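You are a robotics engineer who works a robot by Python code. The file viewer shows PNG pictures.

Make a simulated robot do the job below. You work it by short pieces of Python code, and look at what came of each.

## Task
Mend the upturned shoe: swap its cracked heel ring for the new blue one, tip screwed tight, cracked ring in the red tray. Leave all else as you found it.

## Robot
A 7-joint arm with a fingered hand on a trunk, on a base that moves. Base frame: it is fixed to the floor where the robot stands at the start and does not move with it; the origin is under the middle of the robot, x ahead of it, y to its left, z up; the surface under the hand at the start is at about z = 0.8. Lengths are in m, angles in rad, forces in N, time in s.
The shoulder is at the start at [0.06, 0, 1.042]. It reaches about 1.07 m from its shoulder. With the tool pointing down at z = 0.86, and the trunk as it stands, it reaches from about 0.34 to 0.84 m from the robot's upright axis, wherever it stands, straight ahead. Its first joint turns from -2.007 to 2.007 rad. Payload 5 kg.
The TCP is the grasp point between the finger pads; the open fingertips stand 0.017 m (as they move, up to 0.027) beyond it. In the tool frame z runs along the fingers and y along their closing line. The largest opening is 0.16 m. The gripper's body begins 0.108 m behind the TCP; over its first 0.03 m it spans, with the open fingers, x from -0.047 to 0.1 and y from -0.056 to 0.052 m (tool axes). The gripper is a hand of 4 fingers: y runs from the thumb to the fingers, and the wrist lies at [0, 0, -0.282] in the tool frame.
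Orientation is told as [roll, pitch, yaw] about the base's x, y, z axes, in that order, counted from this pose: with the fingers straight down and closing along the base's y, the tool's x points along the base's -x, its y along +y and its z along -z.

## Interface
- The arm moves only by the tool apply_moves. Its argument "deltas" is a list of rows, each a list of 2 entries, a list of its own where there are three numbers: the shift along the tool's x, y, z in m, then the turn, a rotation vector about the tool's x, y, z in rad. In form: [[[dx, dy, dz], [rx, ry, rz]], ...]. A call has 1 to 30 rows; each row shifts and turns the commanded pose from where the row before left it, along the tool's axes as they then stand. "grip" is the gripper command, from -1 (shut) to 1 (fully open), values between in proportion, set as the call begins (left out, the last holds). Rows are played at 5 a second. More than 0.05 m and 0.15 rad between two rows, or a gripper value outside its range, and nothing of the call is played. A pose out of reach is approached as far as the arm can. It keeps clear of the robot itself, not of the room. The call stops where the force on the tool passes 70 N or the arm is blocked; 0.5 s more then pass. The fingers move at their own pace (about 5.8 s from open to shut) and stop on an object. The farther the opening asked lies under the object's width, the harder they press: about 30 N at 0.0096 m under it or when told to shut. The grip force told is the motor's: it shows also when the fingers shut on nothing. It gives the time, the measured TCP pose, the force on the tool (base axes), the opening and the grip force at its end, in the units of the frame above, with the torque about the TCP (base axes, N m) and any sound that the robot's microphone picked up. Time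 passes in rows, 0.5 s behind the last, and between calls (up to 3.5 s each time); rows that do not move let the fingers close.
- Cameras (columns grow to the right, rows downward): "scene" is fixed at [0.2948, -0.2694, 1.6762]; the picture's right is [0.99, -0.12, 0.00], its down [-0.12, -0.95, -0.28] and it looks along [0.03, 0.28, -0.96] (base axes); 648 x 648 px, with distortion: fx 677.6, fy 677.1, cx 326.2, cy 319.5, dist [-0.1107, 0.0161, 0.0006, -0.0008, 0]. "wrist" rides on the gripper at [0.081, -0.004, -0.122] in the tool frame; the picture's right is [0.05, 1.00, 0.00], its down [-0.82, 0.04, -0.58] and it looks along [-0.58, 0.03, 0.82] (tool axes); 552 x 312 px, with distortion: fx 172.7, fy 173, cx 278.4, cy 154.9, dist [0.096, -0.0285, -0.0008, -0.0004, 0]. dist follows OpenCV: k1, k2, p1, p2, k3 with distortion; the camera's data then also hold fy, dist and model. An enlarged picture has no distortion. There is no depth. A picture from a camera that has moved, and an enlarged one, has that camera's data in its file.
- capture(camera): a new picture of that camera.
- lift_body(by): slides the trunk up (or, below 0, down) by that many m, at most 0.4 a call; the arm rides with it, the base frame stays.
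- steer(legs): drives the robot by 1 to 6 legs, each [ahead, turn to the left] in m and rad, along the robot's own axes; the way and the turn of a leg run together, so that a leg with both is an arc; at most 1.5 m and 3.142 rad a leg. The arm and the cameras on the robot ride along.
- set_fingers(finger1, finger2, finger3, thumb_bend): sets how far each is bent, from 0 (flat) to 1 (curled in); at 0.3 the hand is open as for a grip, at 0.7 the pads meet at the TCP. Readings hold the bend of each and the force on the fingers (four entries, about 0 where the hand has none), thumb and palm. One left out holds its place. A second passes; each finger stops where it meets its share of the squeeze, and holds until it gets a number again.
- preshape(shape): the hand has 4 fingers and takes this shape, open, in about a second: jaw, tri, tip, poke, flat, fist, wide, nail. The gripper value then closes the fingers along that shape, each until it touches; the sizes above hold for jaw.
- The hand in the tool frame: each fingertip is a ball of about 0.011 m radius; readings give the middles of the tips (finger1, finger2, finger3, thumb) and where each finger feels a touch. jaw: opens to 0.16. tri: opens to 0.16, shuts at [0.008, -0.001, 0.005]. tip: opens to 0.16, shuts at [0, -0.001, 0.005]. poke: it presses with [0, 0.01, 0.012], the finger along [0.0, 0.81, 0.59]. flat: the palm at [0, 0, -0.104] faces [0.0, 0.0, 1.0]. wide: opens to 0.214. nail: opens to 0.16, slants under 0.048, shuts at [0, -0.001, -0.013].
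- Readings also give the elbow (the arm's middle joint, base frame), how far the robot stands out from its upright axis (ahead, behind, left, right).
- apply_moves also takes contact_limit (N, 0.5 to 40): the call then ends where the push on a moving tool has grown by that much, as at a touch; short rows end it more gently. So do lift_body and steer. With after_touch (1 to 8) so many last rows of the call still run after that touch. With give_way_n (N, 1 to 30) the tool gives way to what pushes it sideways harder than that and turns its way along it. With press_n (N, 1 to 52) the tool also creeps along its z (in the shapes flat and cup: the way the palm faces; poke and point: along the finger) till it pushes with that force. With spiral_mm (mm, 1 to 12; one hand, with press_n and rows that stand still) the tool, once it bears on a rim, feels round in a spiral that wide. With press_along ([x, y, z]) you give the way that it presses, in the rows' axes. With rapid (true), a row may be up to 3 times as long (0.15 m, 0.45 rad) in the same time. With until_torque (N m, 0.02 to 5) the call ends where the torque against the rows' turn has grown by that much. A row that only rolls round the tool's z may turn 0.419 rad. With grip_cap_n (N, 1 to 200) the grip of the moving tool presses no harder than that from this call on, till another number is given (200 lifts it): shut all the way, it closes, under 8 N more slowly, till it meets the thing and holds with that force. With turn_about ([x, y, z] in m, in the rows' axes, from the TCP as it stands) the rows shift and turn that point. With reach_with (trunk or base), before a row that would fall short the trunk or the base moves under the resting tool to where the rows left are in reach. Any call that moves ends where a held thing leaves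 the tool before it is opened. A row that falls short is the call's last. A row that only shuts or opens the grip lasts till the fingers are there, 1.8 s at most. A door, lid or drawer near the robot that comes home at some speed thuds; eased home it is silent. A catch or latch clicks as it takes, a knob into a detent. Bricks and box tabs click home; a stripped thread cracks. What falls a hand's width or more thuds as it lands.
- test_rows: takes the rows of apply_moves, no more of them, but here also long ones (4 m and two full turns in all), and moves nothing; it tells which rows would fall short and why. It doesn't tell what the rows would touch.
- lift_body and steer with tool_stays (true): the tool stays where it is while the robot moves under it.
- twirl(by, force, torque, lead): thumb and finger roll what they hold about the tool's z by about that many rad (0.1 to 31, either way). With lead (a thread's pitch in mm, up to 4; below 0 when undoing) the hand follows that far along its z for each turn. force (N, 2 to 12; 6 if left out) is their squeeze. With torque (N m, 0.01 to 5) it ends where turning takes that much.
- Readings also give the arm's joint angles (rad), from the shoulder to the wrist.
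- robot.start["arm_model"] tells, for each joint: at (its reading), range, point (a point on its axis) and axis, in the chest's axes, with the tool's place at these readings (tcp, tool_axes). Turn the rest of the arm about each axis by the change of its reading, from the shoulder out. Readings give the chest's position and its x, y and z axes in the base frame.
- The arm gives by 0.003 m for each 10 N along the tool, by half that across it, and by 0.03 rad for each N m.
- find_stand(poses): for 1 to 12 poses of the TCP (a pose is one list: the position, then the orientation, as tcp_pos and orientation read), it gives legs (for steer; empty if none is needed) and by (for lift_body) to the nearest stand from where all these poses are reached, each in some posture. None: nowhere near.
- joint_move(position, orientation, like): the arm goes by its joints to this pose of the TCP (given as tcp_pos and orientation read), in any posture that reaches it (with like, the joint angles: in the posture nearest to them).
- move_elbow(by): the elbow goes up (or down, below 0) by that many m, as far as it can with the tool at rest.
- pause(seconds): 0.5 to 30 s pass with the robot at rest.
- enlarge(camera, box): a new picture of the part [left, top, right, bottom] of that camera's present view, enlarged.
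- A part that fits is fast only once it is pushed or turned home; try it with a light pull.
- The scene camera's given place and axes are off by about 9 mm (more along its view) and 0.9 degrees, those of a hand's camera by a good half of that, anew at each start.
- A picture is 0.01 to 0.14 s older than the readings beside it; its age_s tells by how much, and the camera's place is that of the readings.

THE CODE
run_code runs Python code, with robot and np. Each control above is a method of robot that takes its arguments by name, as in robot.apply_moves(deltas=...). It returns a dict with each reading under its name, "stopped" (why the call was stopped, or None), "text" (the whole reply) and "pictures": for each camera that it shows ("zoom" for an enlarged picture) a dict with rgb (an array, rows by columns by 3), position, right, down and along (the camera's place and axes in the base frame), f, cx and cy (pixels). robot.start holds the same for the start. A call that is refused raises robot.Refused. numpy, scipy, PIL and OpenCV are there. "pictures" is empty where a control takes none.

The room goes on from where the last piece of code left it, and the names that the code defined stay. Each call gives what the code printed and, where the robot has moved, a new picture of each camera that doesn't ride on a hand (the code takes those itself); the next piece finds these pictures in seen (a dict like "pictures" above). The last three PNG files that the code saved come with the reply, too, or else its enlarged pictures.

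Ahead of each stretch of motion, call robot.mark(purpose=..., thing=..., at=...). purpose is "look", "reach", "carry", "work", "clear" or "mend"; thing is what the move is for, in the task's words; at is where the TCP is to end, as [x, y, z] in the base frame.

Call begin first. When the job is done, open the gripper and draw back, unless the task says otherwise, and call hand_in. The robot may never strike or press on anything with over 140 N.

Request:
begin()

```text
The code runs in /workdir/runs/start0.
time_s: 0.0
tcp_pos: [0.5456, -0.0005, 1.0937]
orientation: [0.0, 0.001, 0.001]
contact_force: [0.0, 0.2, -0.5]
moment: [0.0, -0.01, 0.0]
gripper_width: 0.1596
grasp_force: 0.1
shape: jaw
bend: [0.3, 0.3, 0.3, 0.3]
finger forces: [0.1, 0.1, 0.0, 0.0, 0.0, 0.0]
fingertips: [[0.0305, 0.0902, 0.007], [0.0, 0.0903, 0.0063], [-0.03, 0.0893, 0.0079], [-0.0005, -0.0922, 0.0041]]
joint angles: [0.099, 0.14, 0.11, 1.648, -0.499, 1.621, -2.044]
elbow: [0.1528, -0.0066, 1.4221]
trunk travel left (down, up): [-0.651, 0.339]
robot x, y, heading: [0.0004, 0.0034, -0.003]
stands out: [0.607, 0.302, 0.345, 0.345]
chest position: [-0.0001, 0.0, 1.0421]
chest axes: [[1.0, 0.0, 0.0], [0.0, 1.0, 0.0], [0.0, 0.0, 1.0]]
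at 0 s; pictures: scene
```

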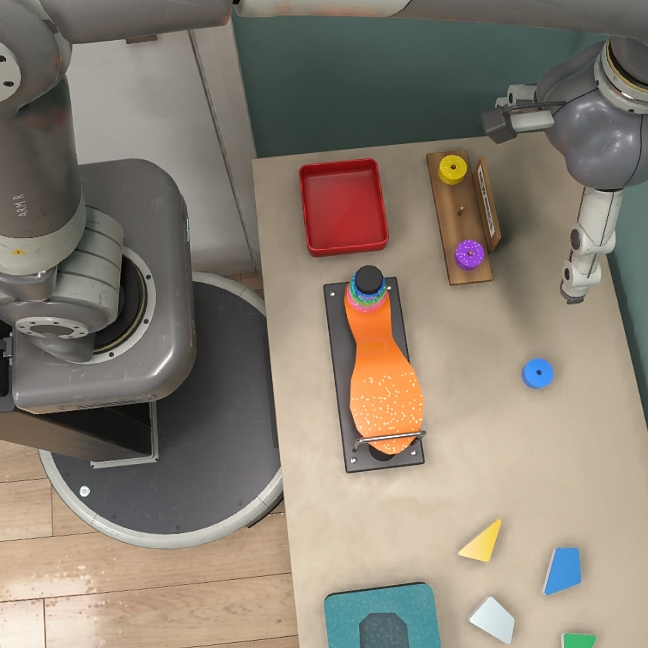

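```python
from PIL import Image
import cv2
def sv(p,n): Image.fromarray(p['rgb']).save(n)
print(robot.start.keys())
print({k:v for k,v in robot.start['pictures']['scene'].items() if k!='rgb'})
print(robot.start['arm_model'])
z1=robot.enlarge(camera='scene',box=[315,240,425,350])['pictures']['zoom'];sv(z1,'a.png')
z2=robot.enlarge(camera='scene',box=[390,140,550,300])['pictures']['zoom'];sv(z2,'b.png')
w=robot.capture(camera='wrist')['pictures']['wrist'];sv(w,'c.png')
print({k:v for k,v in z1.items() if k!='rgb'},z1['rgb'].shape)
print({k:v for k,v in w.items() if k!='rgb'})
```

```text
dict_keys(['stopped', 'text', 'time_s', 'tcp_pos', 'orientation', 'contact_force', 'moment', 'gripper_width', 'grasp_force', 'shape', 'bend', 'finger forces', 'fingertips', 'joint angles', 'elbow', 'trunk travel left (down, up)', 'robot x, y, heading', 'stands out', 'chest position', 'chest axes', 'pictures', 'arm_model'])
{'position': array([ 0.2948, -0.2694,  1.6762]), 'right': array([ 0.9927, -0.1208,  0.    ]), 'down': array([-0.1158, -0.9516, -0.2847]), 'along': array([ 0.0344,  0.2826, -0.9586]), 'f': 677.6, 'cx': 326.2, 'cy': 319.5, 'fy': 677.1, 'dist': array([-0.1107,  0.0161,  0.0006, -0.0008,  0.    ]), 'model': 'radial', 'age_s': 0.114}
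{'at': [0.10018, 0.13875, 0.10943, 1.64689, -0.49969, 1.62106, -2.04361], 'range': [[-1.95477, 1.95477], [-0.31416, 2.70526], [-2.56563, 2.56563], [0.03491, 2.56563], [-2.86234, 2.86234], [-2.86234, 2.86234], [-3.00197, 3.00197]], 'point': [[0.06, 0.0, -0.0999], [0.06, -0.0001, 0.0001], [0.0759, -0.0017, 0.115], [0.1524, -0.005, 0.3778], [0.2837, -0.0041, 0.3897], [0.5449, -0.0011, 0.333], [0.5449, -0.0011, 0.263]], 'axis': [[0.0, 0.0, -1.0], [0.1, 0.995, 0.0001], [0.1376, -0.0139, 0.9904], [-0.0081, 0.9999, 0.0151], [0.9771, 0.0112, -0.2123], [0.3944, 0.7709, -0.5001], [0.0002, 0.0, -1.0]], 'slides': [False, False, False, False, False, False, False], 'tcp': [0.5449, -0.0011, 0.0512], 'tool_axes': [[-1.0, 0.0, -0.0002], [0.0, 1.0, 0.0], [0.0002, 0.0, -1.0]]}
{'position': array([ 0.2948, -0.2694,  1.6762]), 'right': array([ 0.9927, -0.1208,  0.    ]), 'down': array([-0.1158, -0.9516, -0.2847]), 'along': array([ 0.0344,  0.2826, -0.9586]), 'f': 3974.4, 'cx': 65.6, 'cy': 468.6, 'age_s': 0.114} (648, 648, 3)
{'position': array([ 0.4638, -0.005 ,  1.2164]), 'right': array([-5.080e-02,  9.987e-01,  6.000e-04]), 'down': array([0.8157, 0.0411, 0.5769]), 'along': array([ 0.5762,  0.0298, -0.8167]), 'f': 172.7, 'cx': 278.4, 'cy': 154.9, 'fy': 173.0, 'dist': array([ 0.096 , -0.0285, -0.0008, -0.0004,  0.    ]), 'model': 'radial', 'age_s': 0.114}
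at 0 s; pictures: a.png, b.png, c.png
```

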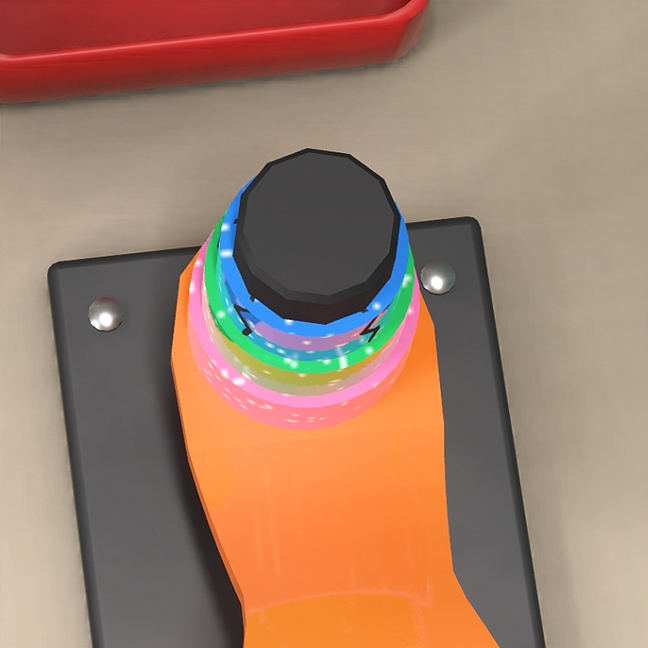

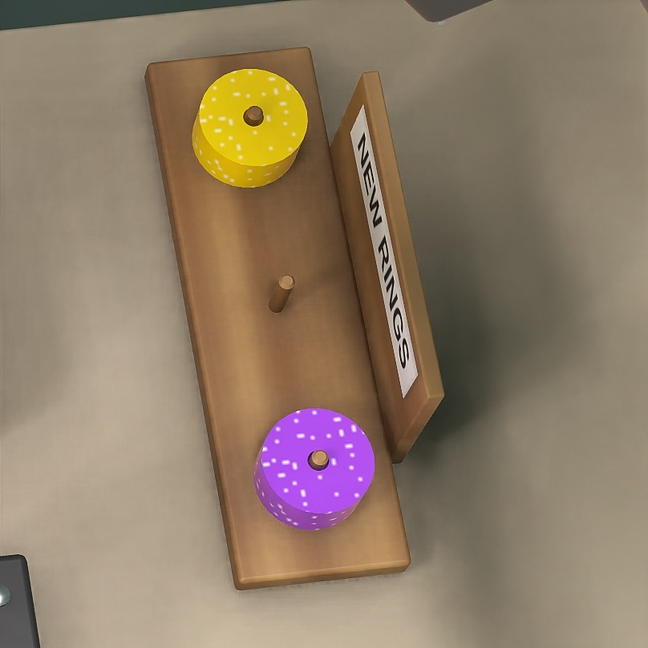

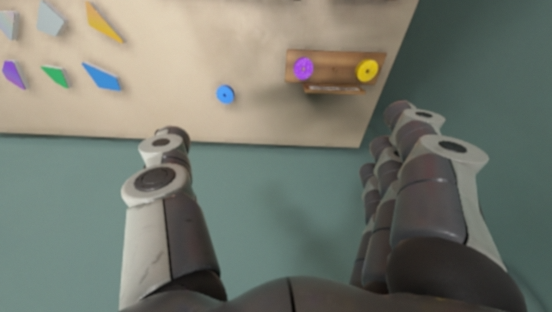

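```python
z1=robot.enlarge(camera='scene',box=[338,258,398,318])['pictures']['zoom'];sv(z1,'a.png')
z2=robot.enlarge(camera='scene',box=[508,343,568,403])['pictures']['zoom'];sv(z2,'b.png')
z3=robot.enlarge(camera='scene',box=[270,250,500,480])['pictures']['zoom'];sv(z3,'c.png')
for z in (z1,z2,z3): print({k:v for k,v in z.items() if k in('f','cx','cy')})
```

```text
{'f': 7284.5, 'cx': -126.5, 'cy': 663.6}
{'f': 7023.6, 'cx': -1901.3, 'cy': -238.8}
{'f': 1884.4, 'cx': 157.5, 'cy': 195.1}
at 0 s; pictures: a.png, b.png, c.png
```

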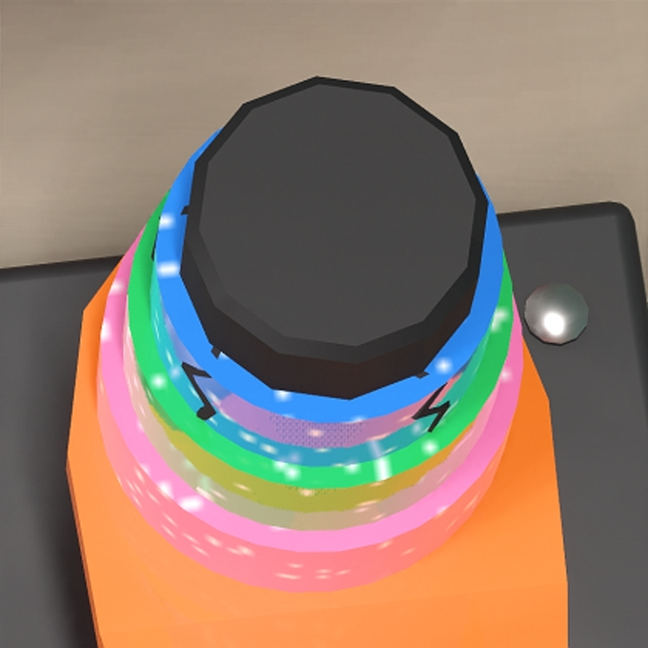

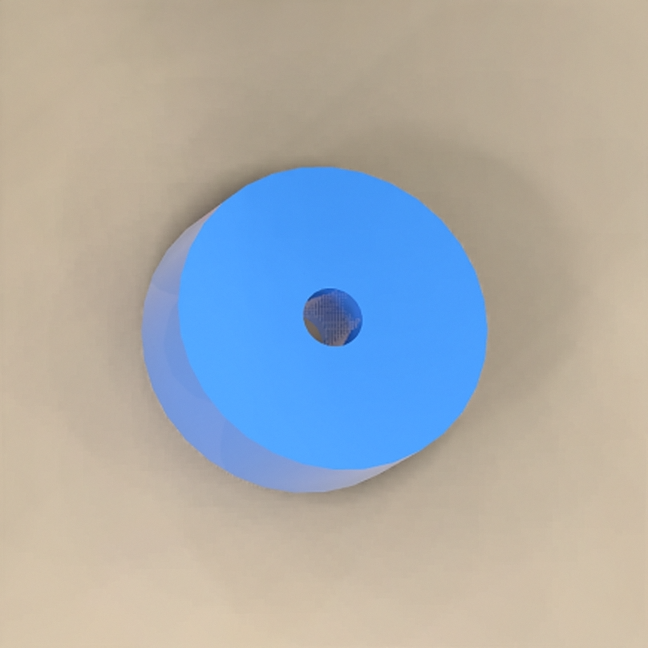

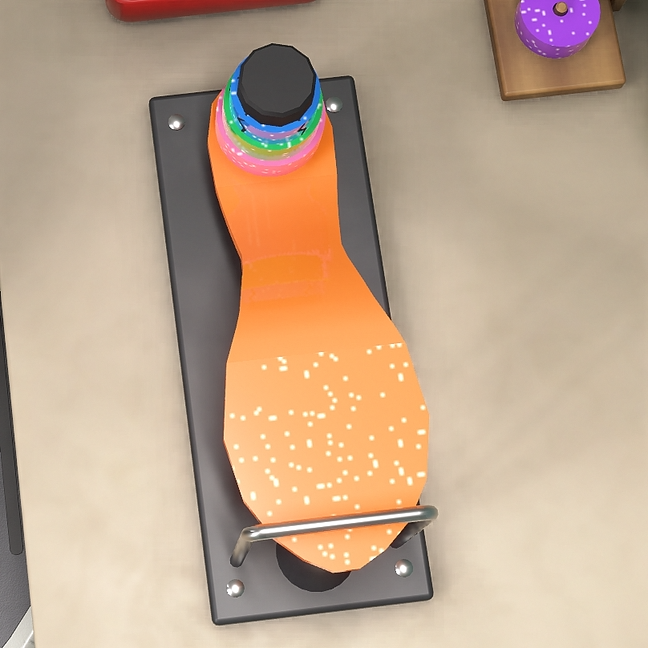

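```python
from scipy.spatial.transform import Rotation as Rot
np.set_printoptions(precision=4,suppress=True,linewidth=150)
def ray(p,u,v):
    if 'dist' in p:
        K=np.array([[p['f'],0,p['cx']],[0,p['fy'],p['cy']],[0,0,1]])
        x,y=cv2.undistortPoints(np.array([[[u,v]]],float),K,np.array(p['dist']))[0,0]
    else:
        x,y=(u-p['cx'])/p['f'],(v-p['cy'])/p['f']
    d=x*np.array(p['right'])+y*np.array(p['down'])+np.array(p['along'])
    return np.array(p['position']),d/np.linalg.norm(d)
def onz(p,u,v,z):
    o,d=ray(p,u,v); return o+d*(z-o[2])/d[2]
def tri(rs):
    A=np.zeros((3,3));b=np.zeros(3)
    for o,d in rs:
        M=np.eye(3)-np.outer(d,d);A+=M;b+=M@o
    x=np.linalg.solve(A,b)
    return x,[np.linalg.norm(np.cross(x-o,d)) for o,d in rs]
def proj(p,X):
    X=np.array(X)-p['position']; c=np.array([X@p['right'],X@p['down'],X@p['along']])
    if 'dist' in p:
        K=np.array([[p['f'],0,p['cx']],[0,p['fy'],p['cy']],[0,0,1]])
        return cv2.projectPoints(c[None],np.zeros(3),np.zeros(3),K,np.array(p['dist']))[0][0,0]
    return np.array([p['cx']+p['f']*c[0]/c[2],p['cy']+p['f']*c[1]/c[2]])
S0=robot.start['pictures']['scene']; W0=w; Ztip0=z1; Zring0=z2; Zshoe0=z3
for z in (0.8,0.815,0.82): print('ring',onz(z2,333,317,z), np.linalg.norm(onz(z2,180,317,z)-onz(z2,487,317,z)), np.linalg.norm(onz(z2,304,317,z)-onz(z2,362,317,z)))
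print('ring bottom', onz(z2,303,338,.8))
for z in (0.9,0.93,0.96,0.99,1.02): print('tip',onz(z1,338,215,z), np.linalg.norm(onz(z1,187,215,z)-onz(z1,489,215,z)))
print('plate',[onz(z3,*q,0.808) for q in [(176,122),(334,105),(235,588),(403,568)]])
print('tray',[onz(S0,*q,0.83) for q in [(300,166),(376,158),(388,240),(309,250)]])
print(tri([ray(z2,333,317),ray(w,225.5,95)]))
print(tri([ray(S0,468.7,253.5),ray(w,303,69)]))
print(tri([ray(S0,452.7,168.5),ray(w,367.5,71)]))
wz=robot.enlarge(camera='wrist',box=[200,30,400,130])['pictures']['zoom'];sv(wz,'a.png')
sz=robot.enlarge(camera='scene',box=[470,60,648,320])['pictures']['zoom'];sv(sz,'b.png')
wz2=robot.enlarge(camera='wrist',box=[100,70,500,312])['pictures']['zoom'];sv(wz2,'c.png')
R0=np.diag([-1.,1,-1])
def Rof(o): return Rot.from_euler('xyz',o).as_matrix()@R0
st=robot.start
for t in st['fingertips']:
    X=np.array(st['tcp_pos'])+Rof(st['orientation'])@np.array(t); print(X,proj(sz,X),proj(wz2,X))
```

```text
ring [ 0.5994 -0.1186  0.8   ] 0.03903602752125241 0.007374884678282181
ring [ 0.5941 -0.1212  0.815 ] 0.03836775496610654 0.007248631231381615
ring [ 0.5924 -0.122   0.82  ] 0.03814499744772465 0.007206546749081461
ring bottom [ 0.595  -0.1208  0.8   ]
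tip [0.3813 0.0057 0.9   ] 0.03419558913908318
tip [ 0.3779 -0.005   0.93  ] 0.03287393534602408
tip [ 0.3746 -0.0156  0.96  ] 0.031552281552965016
tip [ 0.3712 -0.0262  0.99  ] 0.030230627759905856
tip [ 0.3679 -0.0369  1.02  ] 0.028908973966846697
plate [array([0.3394, 0.0223, 0.808 ]), array([0.4169, 0.0216, 0.808 ]), array([ 0.3384, -0.2018,  0.808 ]), array([ 0.4153, -0.2022,  0.808 ])]
tray [array([0.3159, 0.2082, 0.83  ]), array([0.4239, 0.2081, 0.83  ]), array([0.4218, 0.0815, 0.83  ]), array([0.314 , 0.0798, 0.83  ])]
(array([ 0.5935, -0.12  ,  0.8084]), [np.float64(0.0028252381986770413), np.float64(0.002825238198676834)])
(array([0.5241, 0.0458, 0.8398]), [np.float64(0.0007786656872077798), np.float64(0.0007786656872076871)])
(array([0.5175, 0.1559, 0.8729]), [np.float64(0.0005620578245083053), np.float64(0.0005620578245082435)])
[0.515  0.0897 1.0867] [239.057  169.7761] [404.8537  63.0481]
[0.5455 0.0898 1.0874] [311.1257 160.8941] [385.6139 106.6421]
[0.5755 0.0888 1.0858] [380.6699 157.5879] [367.643  138.9546]
[ 0.5462 -0.0927  1.0896] [412.6015 568.1247] [103.8808  97.4082]
at 0 s; pictures: a.png, b.png, c.png
```

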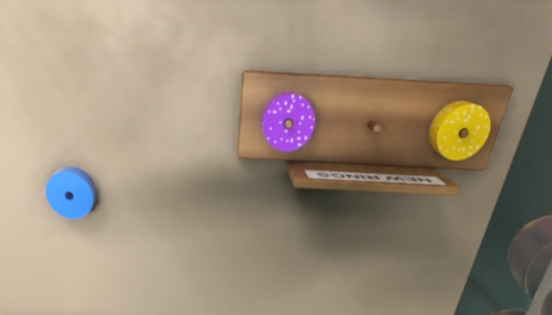

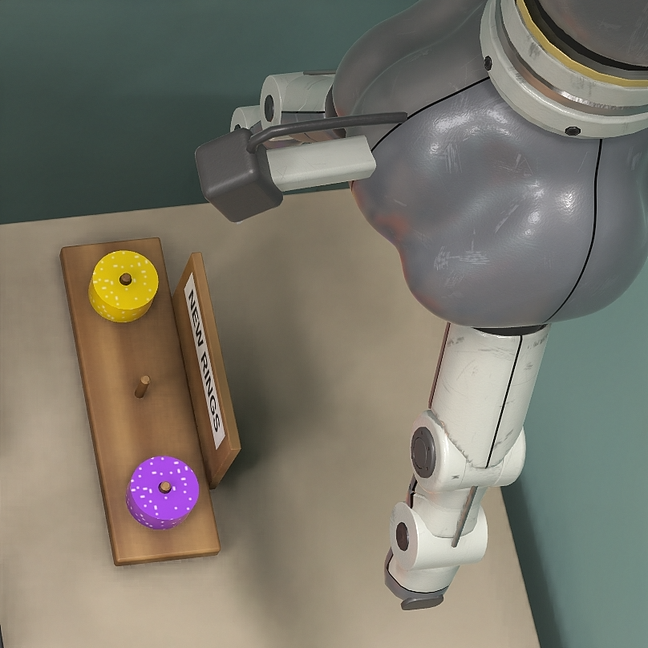

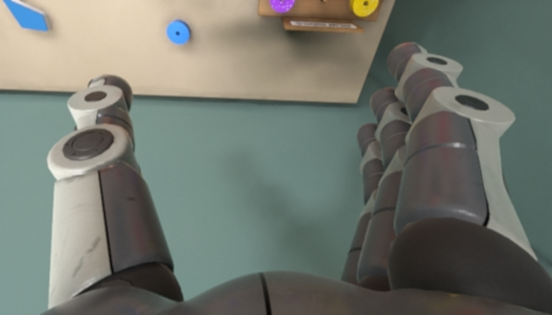

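```python
last=robot.start
def show(r):
    global last
    if 'tcp_pos' in r: last=r
    print(r['text'])
    return r
def pose(): return np.array(last['tcp_pos']),Rof(last['orientation'])
def rows_path(pts,Rt=None,step=0.035,start=None,nmin=2):
    """smooth (spline, eased) rows from the present pose through pts, turning to Rt on the way"""
    from scipy.interpolate import PchipInterpolator
    p0,Ra=start if start is not None else pose()
    if Rt is None: Rt=R0
    P=np.array([p0]+[np.array(q,float) for q in pts])
    s=np.r_[0,np.cumsum(np.linalg.norm(np.diff(P,axis=0),axis=1))+1e-9*np.arange(1,len(P))]
    f=PchipInterpolator(s,P)
    rv=Rot.from_matrix(Ra.T@Rt).as_rotvec()
    n=int(max(nmin,np.ceil(1.3*s[-1]/step),np.ceil(1.3*np.linalg.norm(rv)/0.13)))
    t=np.linspace(0,1,n+1); e=0.5*t+0.5*(3*t**2-2*t**3)
    rows=[];pp,Rp=p0,Ra
    for k in e[1:]:
        p=f(k*s[-1]);R=Ra@Rot.from_rotvec(rv*k).as_matrix()
        rows.append([(Rp.T@(p-pp)).tolist(),Rot.from_matrix(Rp.T@R).as_rotvec().tolist()]);pp,Rp=p,R
    return rows
def G(wd): return float(np.clip(wd/0.08-1,-1,1))
Z=[[0,0,0],[0,0,0]]
print(robot.test_rows(deltas=rows_path([[0.42,-0.005,1.06],[0.377,-0.01,1.0],[0.377,-0.01,0.90]]))['text'])
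print(robot.find_stand(poses=[[0.377,-0.01,1.02,0,0,0],[0.377,-0.01,0.9,0,0,0],[0.37,0.145,0.82,0,0,0],[0.594,-0.12,0.81,0,0,0],[0.49,-0.1,0.81,0,0,0]])['text'])
```

```text
every row is in reach
fingertips at the last pose, as now bent (base frame): [[0.347, 0.08, 0.893], [0.377, 0.08, 0.893], [0.407, 0.08, 0.893], [0.377, -0.102, 0.896]]
legs: []
by: 0.0
at 0 s; pictures: scene
```

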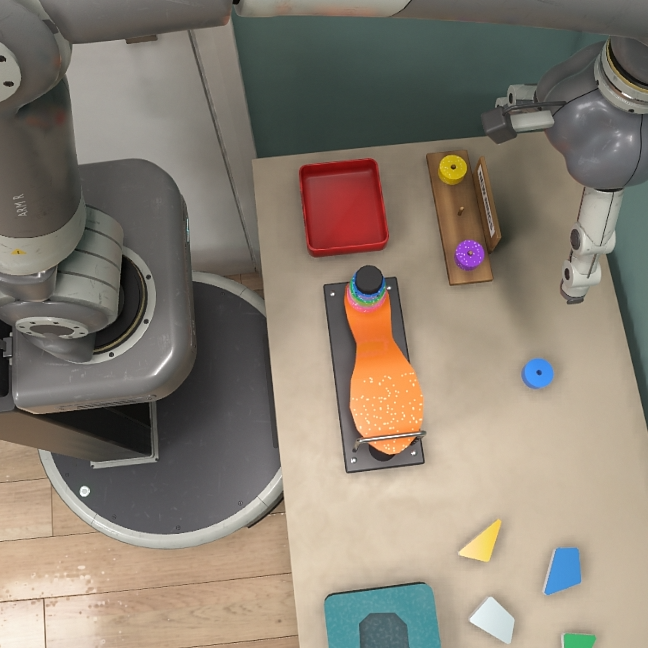

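```python
robot.mark(purpose='reach',thing='heel tip',at=[0.377,-0.01,0.95])
show(robot.preshape(shape='tip'))
r=show(robot.apply_moves(deltas=rows_path([[0.47,-0.004,1.085],[0.405,-0.008,1.05]]),grip=G(0.07)))
W1=robot.capture(camera='wrist')['pictures']['wrist'];sv(W1,'a.png');P1=last
print(proj(W1,[0.377,-0.01,0.94]))
```

```text
time_s: 0.9
tcp_pos: [0.5456, -0.0005, 1.0938]
orientation: [0.0, 0.001, 0.001]
contact_force: [0.6, 0.2, 0.0]
moment: [0.05, -0.02, -0.01]
gripper_width: 0.1596
grasp_force: 0.0
shape: tip
bend: [0.02, 0.3, 0.02, 0.25]
finger forces: [0.1, 0.0, 0.0, 0.1, 0.0, 0.0]
fingertips: [[0.0298, 0.1243, -0.0137], [0.0, 0.0903, 0.0063], [-0.0304, 0.1239, -0.0144], [0.0002, -0.0922, 0.0043]]
joint angles: [0.099, 0.14, 0.11, 1.648, -0.499, 1.621, -2.044]
elbow: [0.1528, -0.0066, 1.4221]
trunk travel left (down, up): [-0.651, 0.339]
robot x, y, heading: [0.0004, 0.0034, -0.003]
stands out: [0.607, 0.302, 0.345, 0.345]
chest position: [-0.0, 0.0, 1.0421]
chest axes: [[1.0, 0.0, -0.0001], [0.0, 1.0, -0.0001], [0.0001, 0.0001, 1.0]]
time_s: 2.6
tcp_pos: [0.405, -0.0083, 1.0499]
orientation: [0.0, -0.001, 0.001]
contact_force: [0.7, -0.7, -0.1]
moment: [0.0, 0.0, 0.0]
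gripper_width: 0.0761
grasp_force: 10.7
shape: tip
bend: [0.01, 0.52, 0.01, 0.5]
finger forces: [0.1, 0.1, 0.0, 0.1, 0.1, 0.0]
fingertips: [[0.0305, 0.1247, -0.0156], [0.0004, 0.046, 0.0058], [-0.0306, 0.1253, -0.015], [0.0, -0.0531, 0.004]]
joint angles: [0.117, -0.197, 0.08, 2.122, -0.396, 1.44, -2.026]
elbow: [0.0232, 0.0076, 1.4279]
joints allow a turn about the tool's z of: [5.236, -1.047]
trunk travel left (down, up): [-0.651, 0.339]
robot x, y, heading: [0.0004, 0.0034, -0.003]
stands out: [0.467, 0.302, 0.345, 0.345]
chest position: [0.0001, -0.0001, 1.0421]
chest axes: [[1.0, 0.0, -0.0002], [0.0, 1.0, 0.0], [0.0002, 0.0, 1.0]]
[277.8845  81.9471]
at 3 s; pictures: scene, a.png
```

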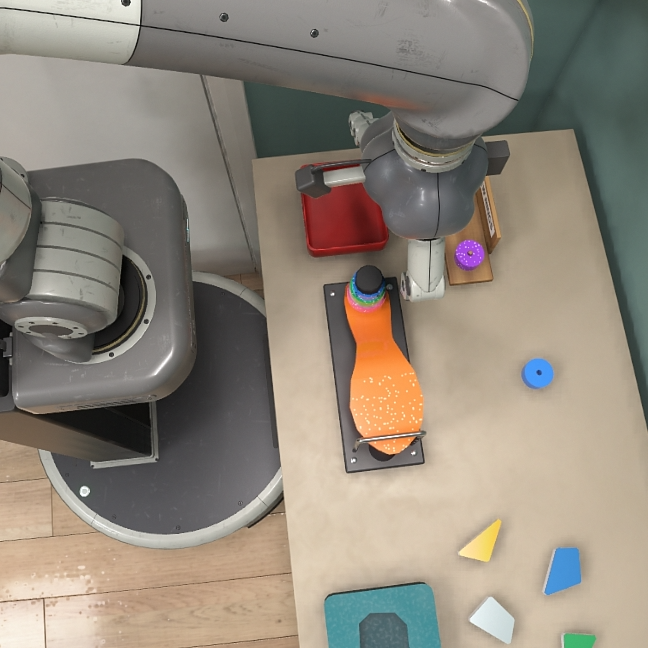

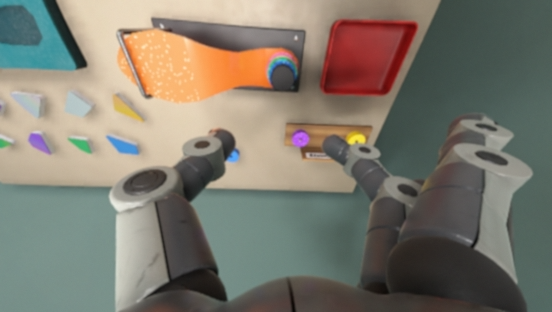

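```python
def zm(cam,box,n=None):
    p=robot.enlarge(camera=cam,box=[int(b) for b in box])['pictures']['zoom']
    if n: sv(p,n)
    return p
def sv2(p,n,k=2): Image.fromarray(p['rgb']).resize((p['rgb'].shape[1]*k,p['rgb'].shape[0]*k),Image.BICUBIC).save(n)
W1a=zm('wrist',[230,40,336,100]);sv2(W1a,'a.png')
W1b=zm('wrist',[110,0,330,124]);sv2(W1b,'b.png')
W1c=zm('wrist',[200,90,380,192]);sv2(W1c,'c.png')
print(W1a['rgb'].shape,W1b['rgb'].shape,W1c['rgb'].shape)
```

```text
(315, 552, 3) (315, 552, 3) (315, 552, 3)
at 3 s; pictures: a.png, b.png, c.png
```

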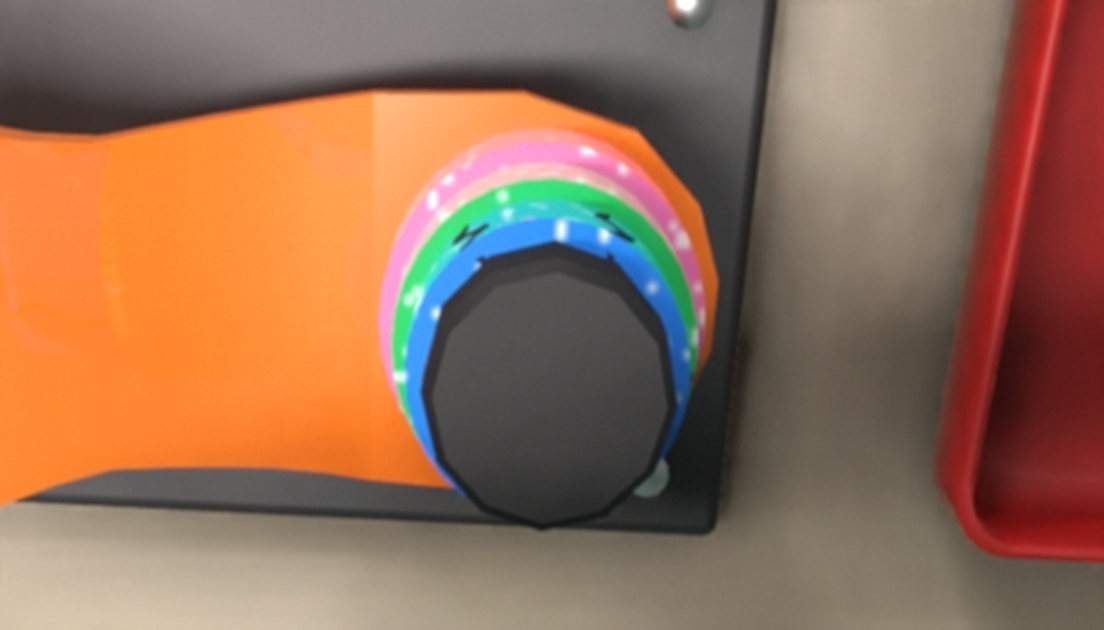

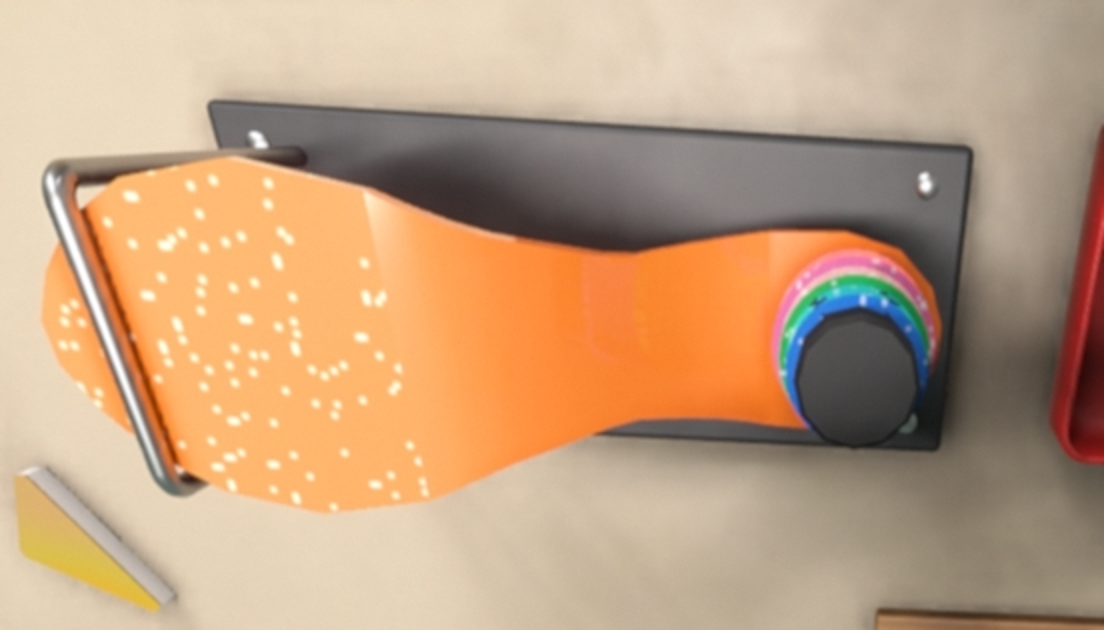

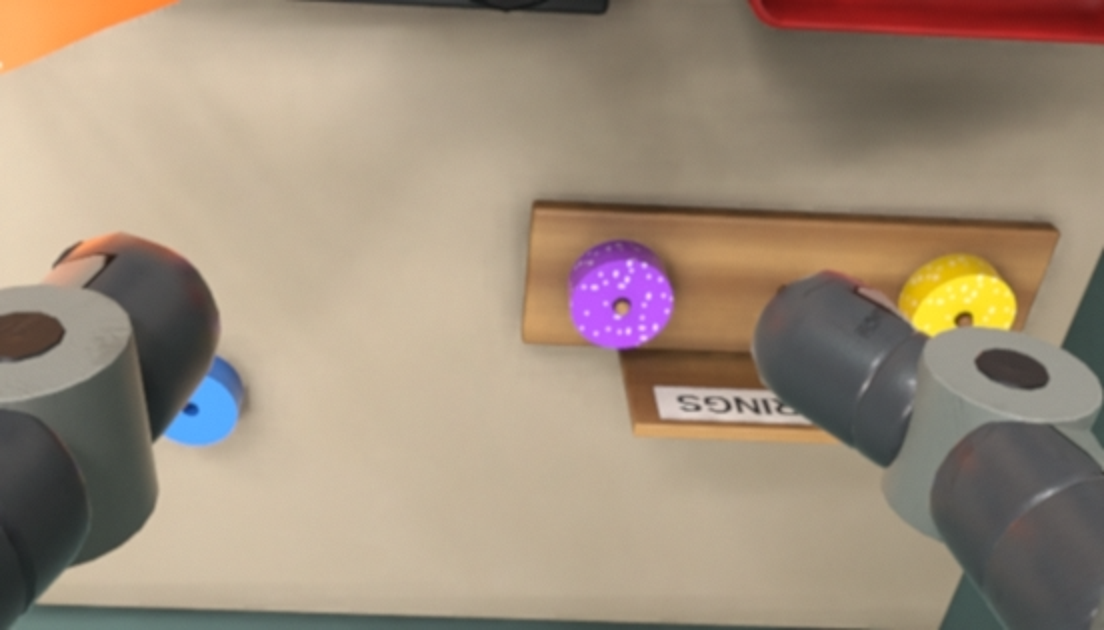

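```python
from scipy.optimize import least_squares
def tag(p,r):
    p['tp']=np.array(r['tcp_pos']);p['tR']=Rof(r['orientation']);return p
for p in (W0,wz,wz2): tag(p,robot.start)
for p in (W1,W1a,W1b,W1c): tag(p,P1)
cal=np.zeros(12)
def cor(p,c=None):
    c=cal if c is None else c
    q=dict(p)
    if 'tp' in p:
        dR=Rot.from_rotvec(p['tR']@c[9:12]).as_matrix();q['position']=p['position']+p['tR']@c[6:9]
    else:
        dR=Rot.from_rotvec(c[3:6]).as_matrix();q['position']=p['position']+c[0:3]
    for k in('right','down','along'): q[k]=dR@p[k]
    return q
def h(u,v,k=2): return ((u+.5)/k-.5,(v+.5)/k-.5)
obs={
'tip':[(Ztip0,338,216),(W1a,*h(549,398))],
'riv1':[(Zshoe0,176,122),(W1b,*h(925,185))],
'riv2':[(Ztip0,556,314),(W1a,*h(648,477))],
'riv3':[(Zshoe0,235,588),(W1b,*h(257,143))],
'pur':[(sz,165.5,486),(wz,288.5,124),(W1c,*h(622,308))],
'yel':[(sz,126,278),(wz,464,132.5),(W1c,*h(965,321))],
'new':[(Zring0,333,317),(wz,69,195.5),(W1c,*h(190,409))],
'rk1':[(sz,61,247),(wz,513,87),(W1c,*h(1058,229))],
'rk3':[(sz,219,548),(wz,238,157),(W1c,*h(522,342))],
'rk4':[(sz,115,560),(wz,244,71),(W1c,*h(534,206))],
}
known=[]  # (pic,u,v,X,sigma)
def ba(verbose=True):
    global cal,PT
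    names=list(obs)
    x0=np.r_[cal,np.concatenate([tri([ray(cor(p),u,v) for p,u,v in obs[n]])[0] for n in names])]
    def res(x):
        c=x[:12];r=list(c/np.r_[[.006]*3,[.01]*3,[.003]*3,[.006]*3])
        for i,n in enumerate(names):
            X=x[12+3*i:15+3*i]
            for p,u,v in obs[n]:
                o,d=ray(cor(p,c),u,v);e=np.cross(X-o,d);D=np.linalg.norm(X-o)
                r+=list(e/(0.0004+(0.001 if 'tp' in p else 0.0003)*D))
        for p,u,v,X,s in known:
            o,d=ray(cor(p,c),u,v);r+=list(np.cross(X-o,d)/s)
        return np.array(r)
    s=least_squares(res,x0,x_scale=0.001);cal=s.x[:12]
    C=np.sqrt(np.diag(np.linalg.inv(s.jac.T@s.jac)))
    PT={n:s.x[12+3*i:15+3*i] for i,n in enumerate(names)}
    if verbose:
        print('cal',cal,'\nsd',C[:12],'cost',s.cost)
        for i,n in enumerate(names): print(n,PT[n],C[12+3*i:15+3*i],np.array(tri([ray(cor(p),u,v) for p,u,v in obs[n]])[1]))
ba()
def ftips(r): return [np.array(r['tcp_pos'])+Rof(r['orientation'])@np.array(t) for t in r['fingertips']]
def overlay(p,n,spheres=(),circles=(),k=2,raw=False):
    q=p if raw else cor(p)
    im=cv2.resize(p['rgb'],None,fx=k,fy=k,interpolation=cv2.INTER_CUBIC)
    th=np.linspace(0,2*np.pi,49)
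    def dr(P,c): cv2.polylines(im,[np.round(((np.array([proj(q,x) for x in P])+.5)*k-.5)*16).astype(np.int32)],False,c,1,cv2.LINE_AA,4)
    for X,r in spheres:
        d=X-q['position'];d/=np.linalg.norm(d);a=np.cross(d,[0,1,0.1]);a/=np.linalg.norm(a);b=np.cross(d,a)
        dr([X+r*(np.cos(t)*a+np.sin(t)*b) for t in th],(0,255,0))
    for X,r in circles: dr([np.array(X)+r*np.array([np.cos(t),np.sin(t),0]) for t in th],(255,255,0))
    Image.fromarray(im).save(n)
overlay(W1c,'a.png',[(x,0.011) for x in ftips(P1)])
overlay(sz,'b.png',[(x,0.011) for x in ftips(robot.start)])
overlay(wz2,'c.png',[(x,0.011) for x in ftips(robot.start)])
print(robot.capture(camera='wrist')['text'])
```

```text
cal [ 0.0035  0.0062 -0.0081 -0.0079  0.0029  0.0058  0.0009 -0.0016 -0.0021 -0.0031 -0.0035  0.    ] 
sd [0.0043 0.0044 0.0039 0.0055 0.0055 0.0038 0.0028 0.0028 0.0028 0.0053 0.0048 0.0032] cost 5.577106133395181
tip [ 0.3778 -0.0045  0.9205] [0.0032 0.0033 0.005 ] [0.0002 0.0002]
riv1 [0.3382 0.0183 0.8085] [0.0035 0.0036 0.0062] [0.0001 0.0001]
riv2 [0.4156 0.0194 0.8055] [0.0036 0.0037 0.0054] [0.0006 0.0006]
riv3 [ 0.3383 -0.2028  0.8081] [0.0034 0.0036 0.0042] [0.0003 0.0003]
pur [0.5275 0.0492 0.825 ] [0.0036 0.0037 0.0038] [0.0003 0.0002 0.0003]
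yel [0.5268 0.1794 0.8254] [0.0037 0.0039 0.0043] [0.0004 0.0003 0.0002]
new [ 0.5917 -0.1211  0.8125] [0.0036 0.0037 0.0038] [0.0003 0.0003 0.0004]
rk1 [0.4977 0.2155 0.8032] [0.0038 0.0041 0.0045] [0.0006 0.0003 0.0008]
rk3 [0.5558 0.0148 0.8076] [0.0036 0.0037 0.0038] [0.0002 0.0002 0.0003]
rk4 [0.4968 0.015  0.806 ] [0.0036 0.0037 0.0038] [0.0003 0.0002 0.0002]
taken
at 3 s; pictures: a.png, b.png, c.png
```

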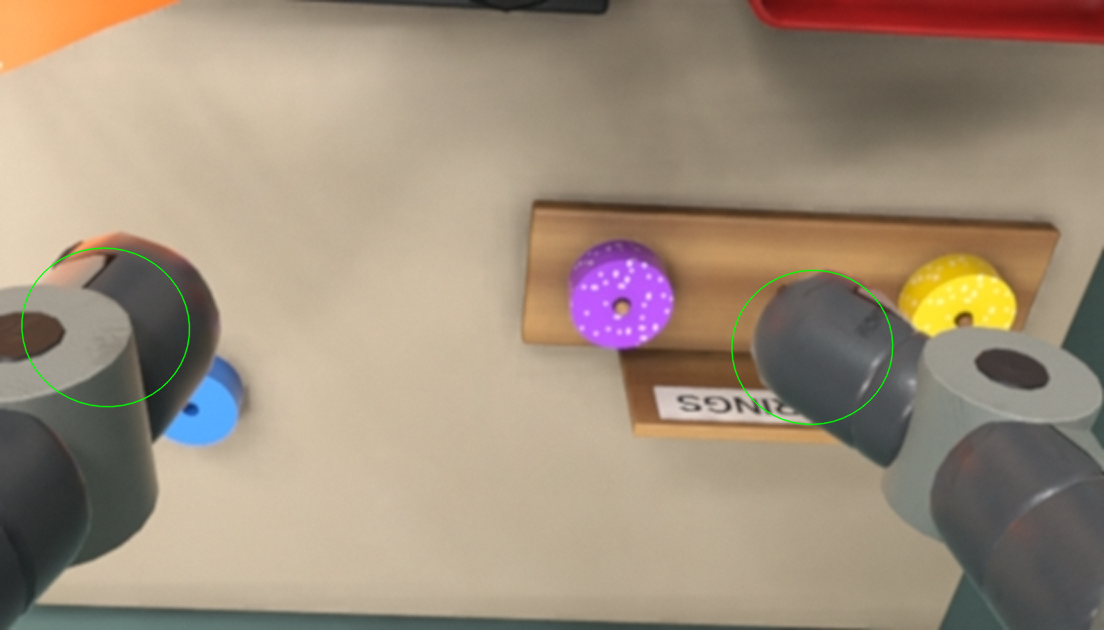

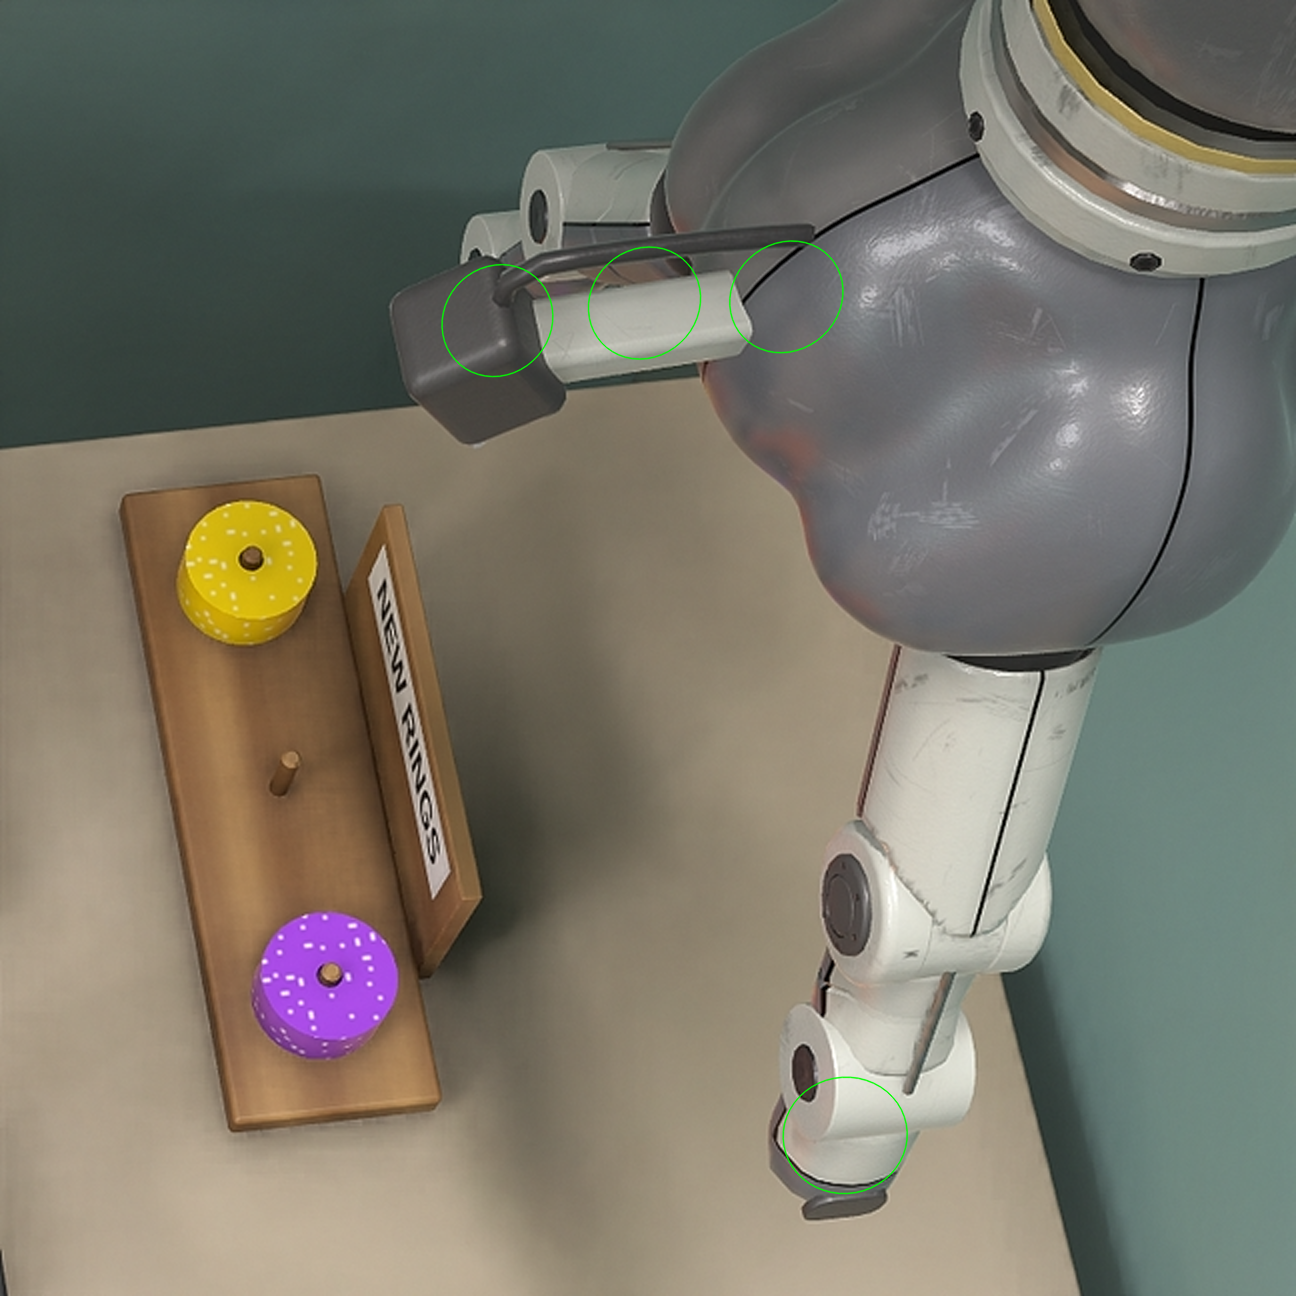

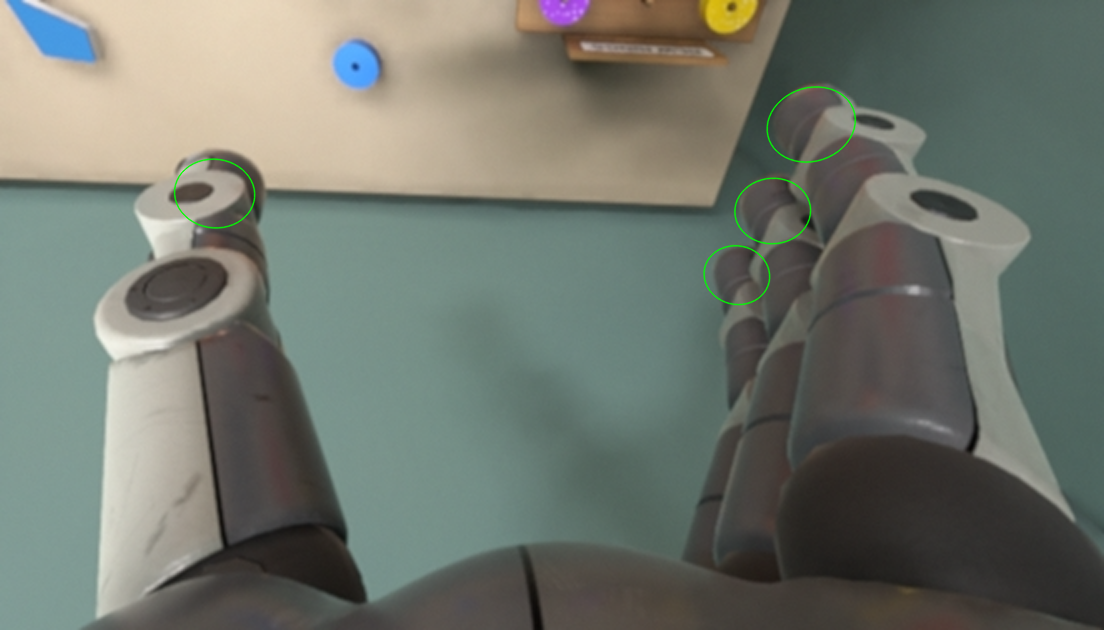

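```python
robot.mark(purpose='reach',thing='heel tip',at=[0.378,-0.0045,0.92])
r=show(robot.apply_moves(deltas=rows_path([[0.383,-0.005,1.01],[0.378,-0.0045,0.962]]),grip=G(0.056)))
P2=last
W2=tag(robot.capture(camera='wrist')['pictures']['wrist'],P2);sv2(W2,'a.png')
W2a=tag(zm('wrist',[210,75,350,155]),P2)
overlay(W2a,'b.png',[(ftips(P2)[1],0.011),(ftips(P2)[3],0.013)],[(PT['tip'],0.0165)])
S2=zm('scene',[300,220,440,360]);overlay(S2,'c.png',[(ftips(P2)[1],0.011),(ftips(P2)[3],0.013)],[(PT['tip'],0.0165)],k=1)
```

```text
time_s: 4.0
tcp_pos: [0.3785, -0.0055, 0.9599]
orientation: [0.0, 0.003, 0.001]
contact_force: [-0.9, 0.1, -0.6]
moment: [0.04, 0.04, -0.01]
gripper_width: 0.0555
grasp_force: 0.1
shape: tip
bend: [0.01, 0.56, 0.01, 0.56]
finger forces: [0.0, 0.0, 0.0, 0.0, 0.0, 0.0]
fingertips: [[0.0305, 0.1247, -0.0156], [-0.0001, 0.0377, 0.0065], [-0.0306, 0.1253, -0.015], [0.0004, -0.0397, 0.0031]]
joint angles: [0.106, -0.178, 0.08, 2.344, -0.295, 1.145, -1.92]
elbow: [0.0299, 0.005, 1.4313]
joints allow a turn about the tool's z of: [5.236, -1.047]
trunk travel left (down, up): [-0.651, 0.339]
robot x, y, heading: [0.0004, 0.0034, -0.003]
stands out: [0.437, 0.302, 0.345, 0.345]
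chest position: [-0.0002, 0.0, 1.0421]
chest axes: [[1.0, 0.0, 0.0001], [0.0, 1.0, -0.0001], [-0.0001, 0.0001, 1.0]]
at 4 s; pictures: scene, a.png, b.png, c.png
```

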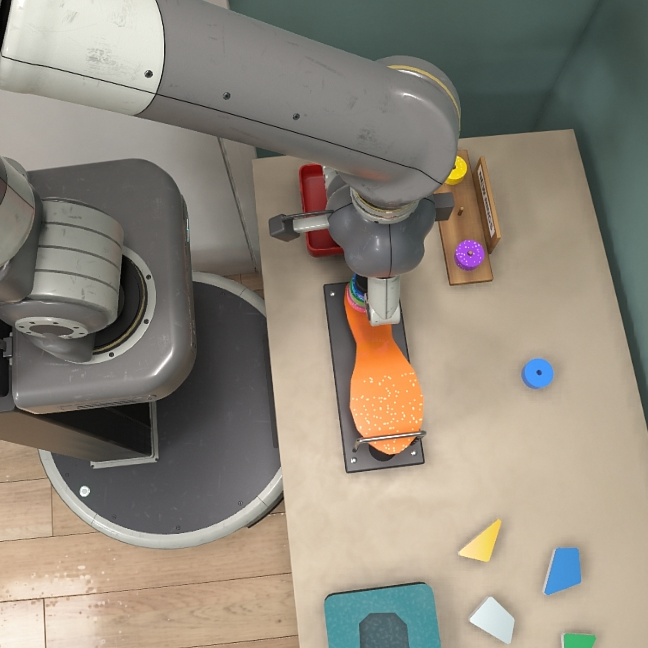

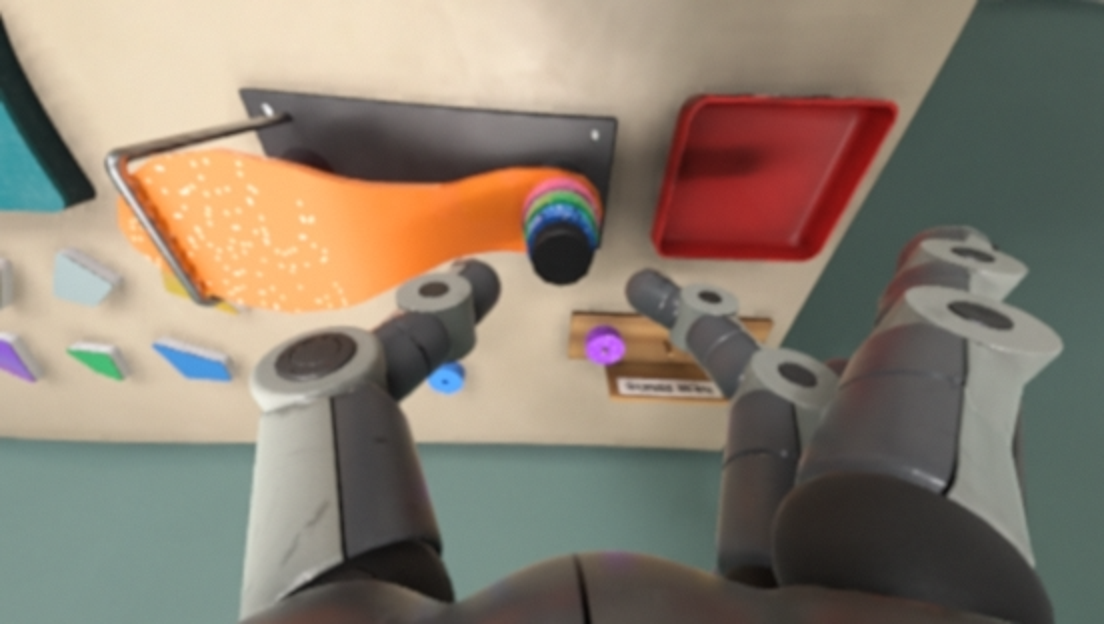

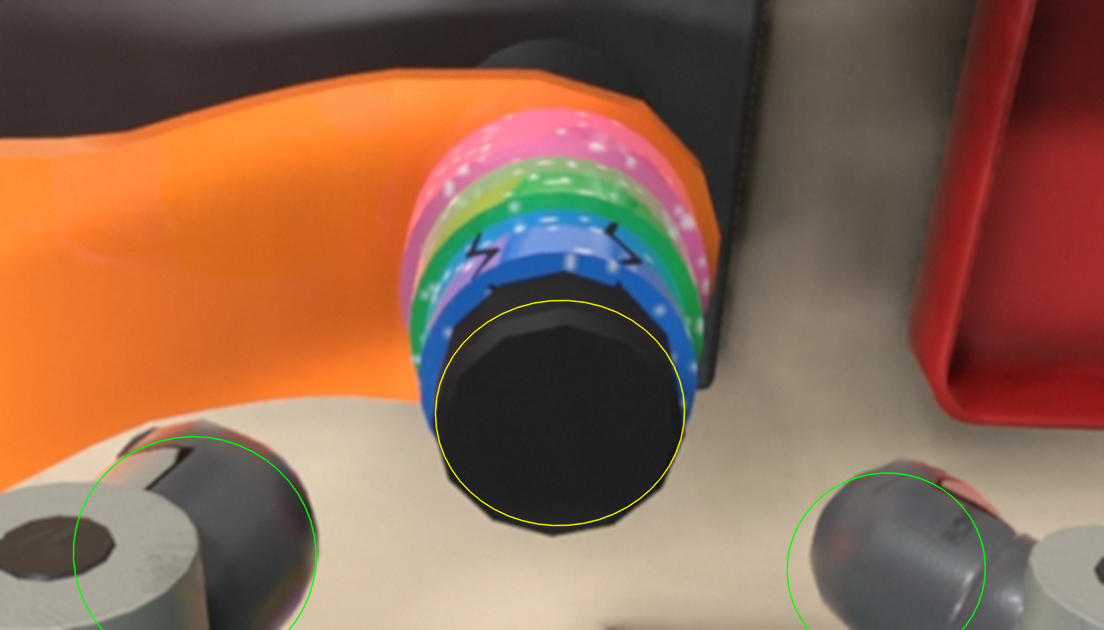

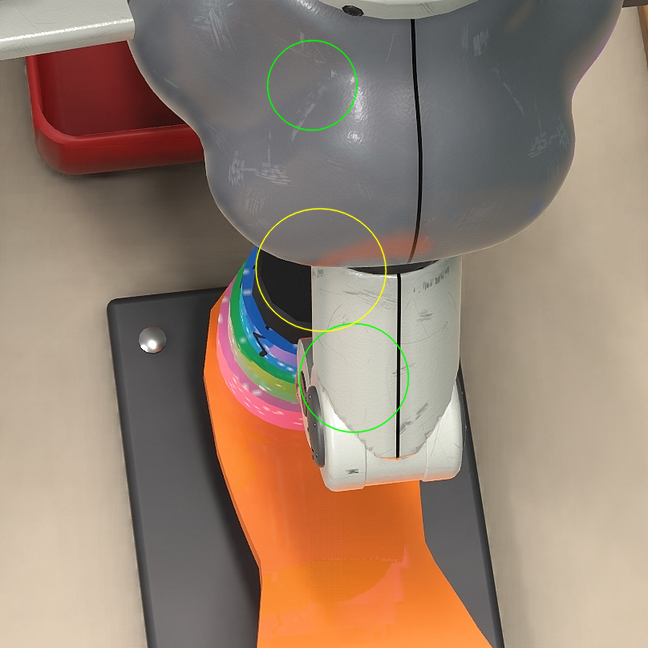

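```python
W2b=tag(zm('wrist',[235,82,327,146]),P2);sv2(W2b,'a.png')
W2c=tag(zm('wrist',[205,125,355,210]),P2);sv2(W2c,'b.png')
W2d=tag(zm('wrist',[115,25,325,144]),P2);sv2(W2d,'c.png')
print(W2b['rgb'].shape)
```

```text
(315, 552, 3)
at 4 s; pictures: a.png, b.png, c.png
```

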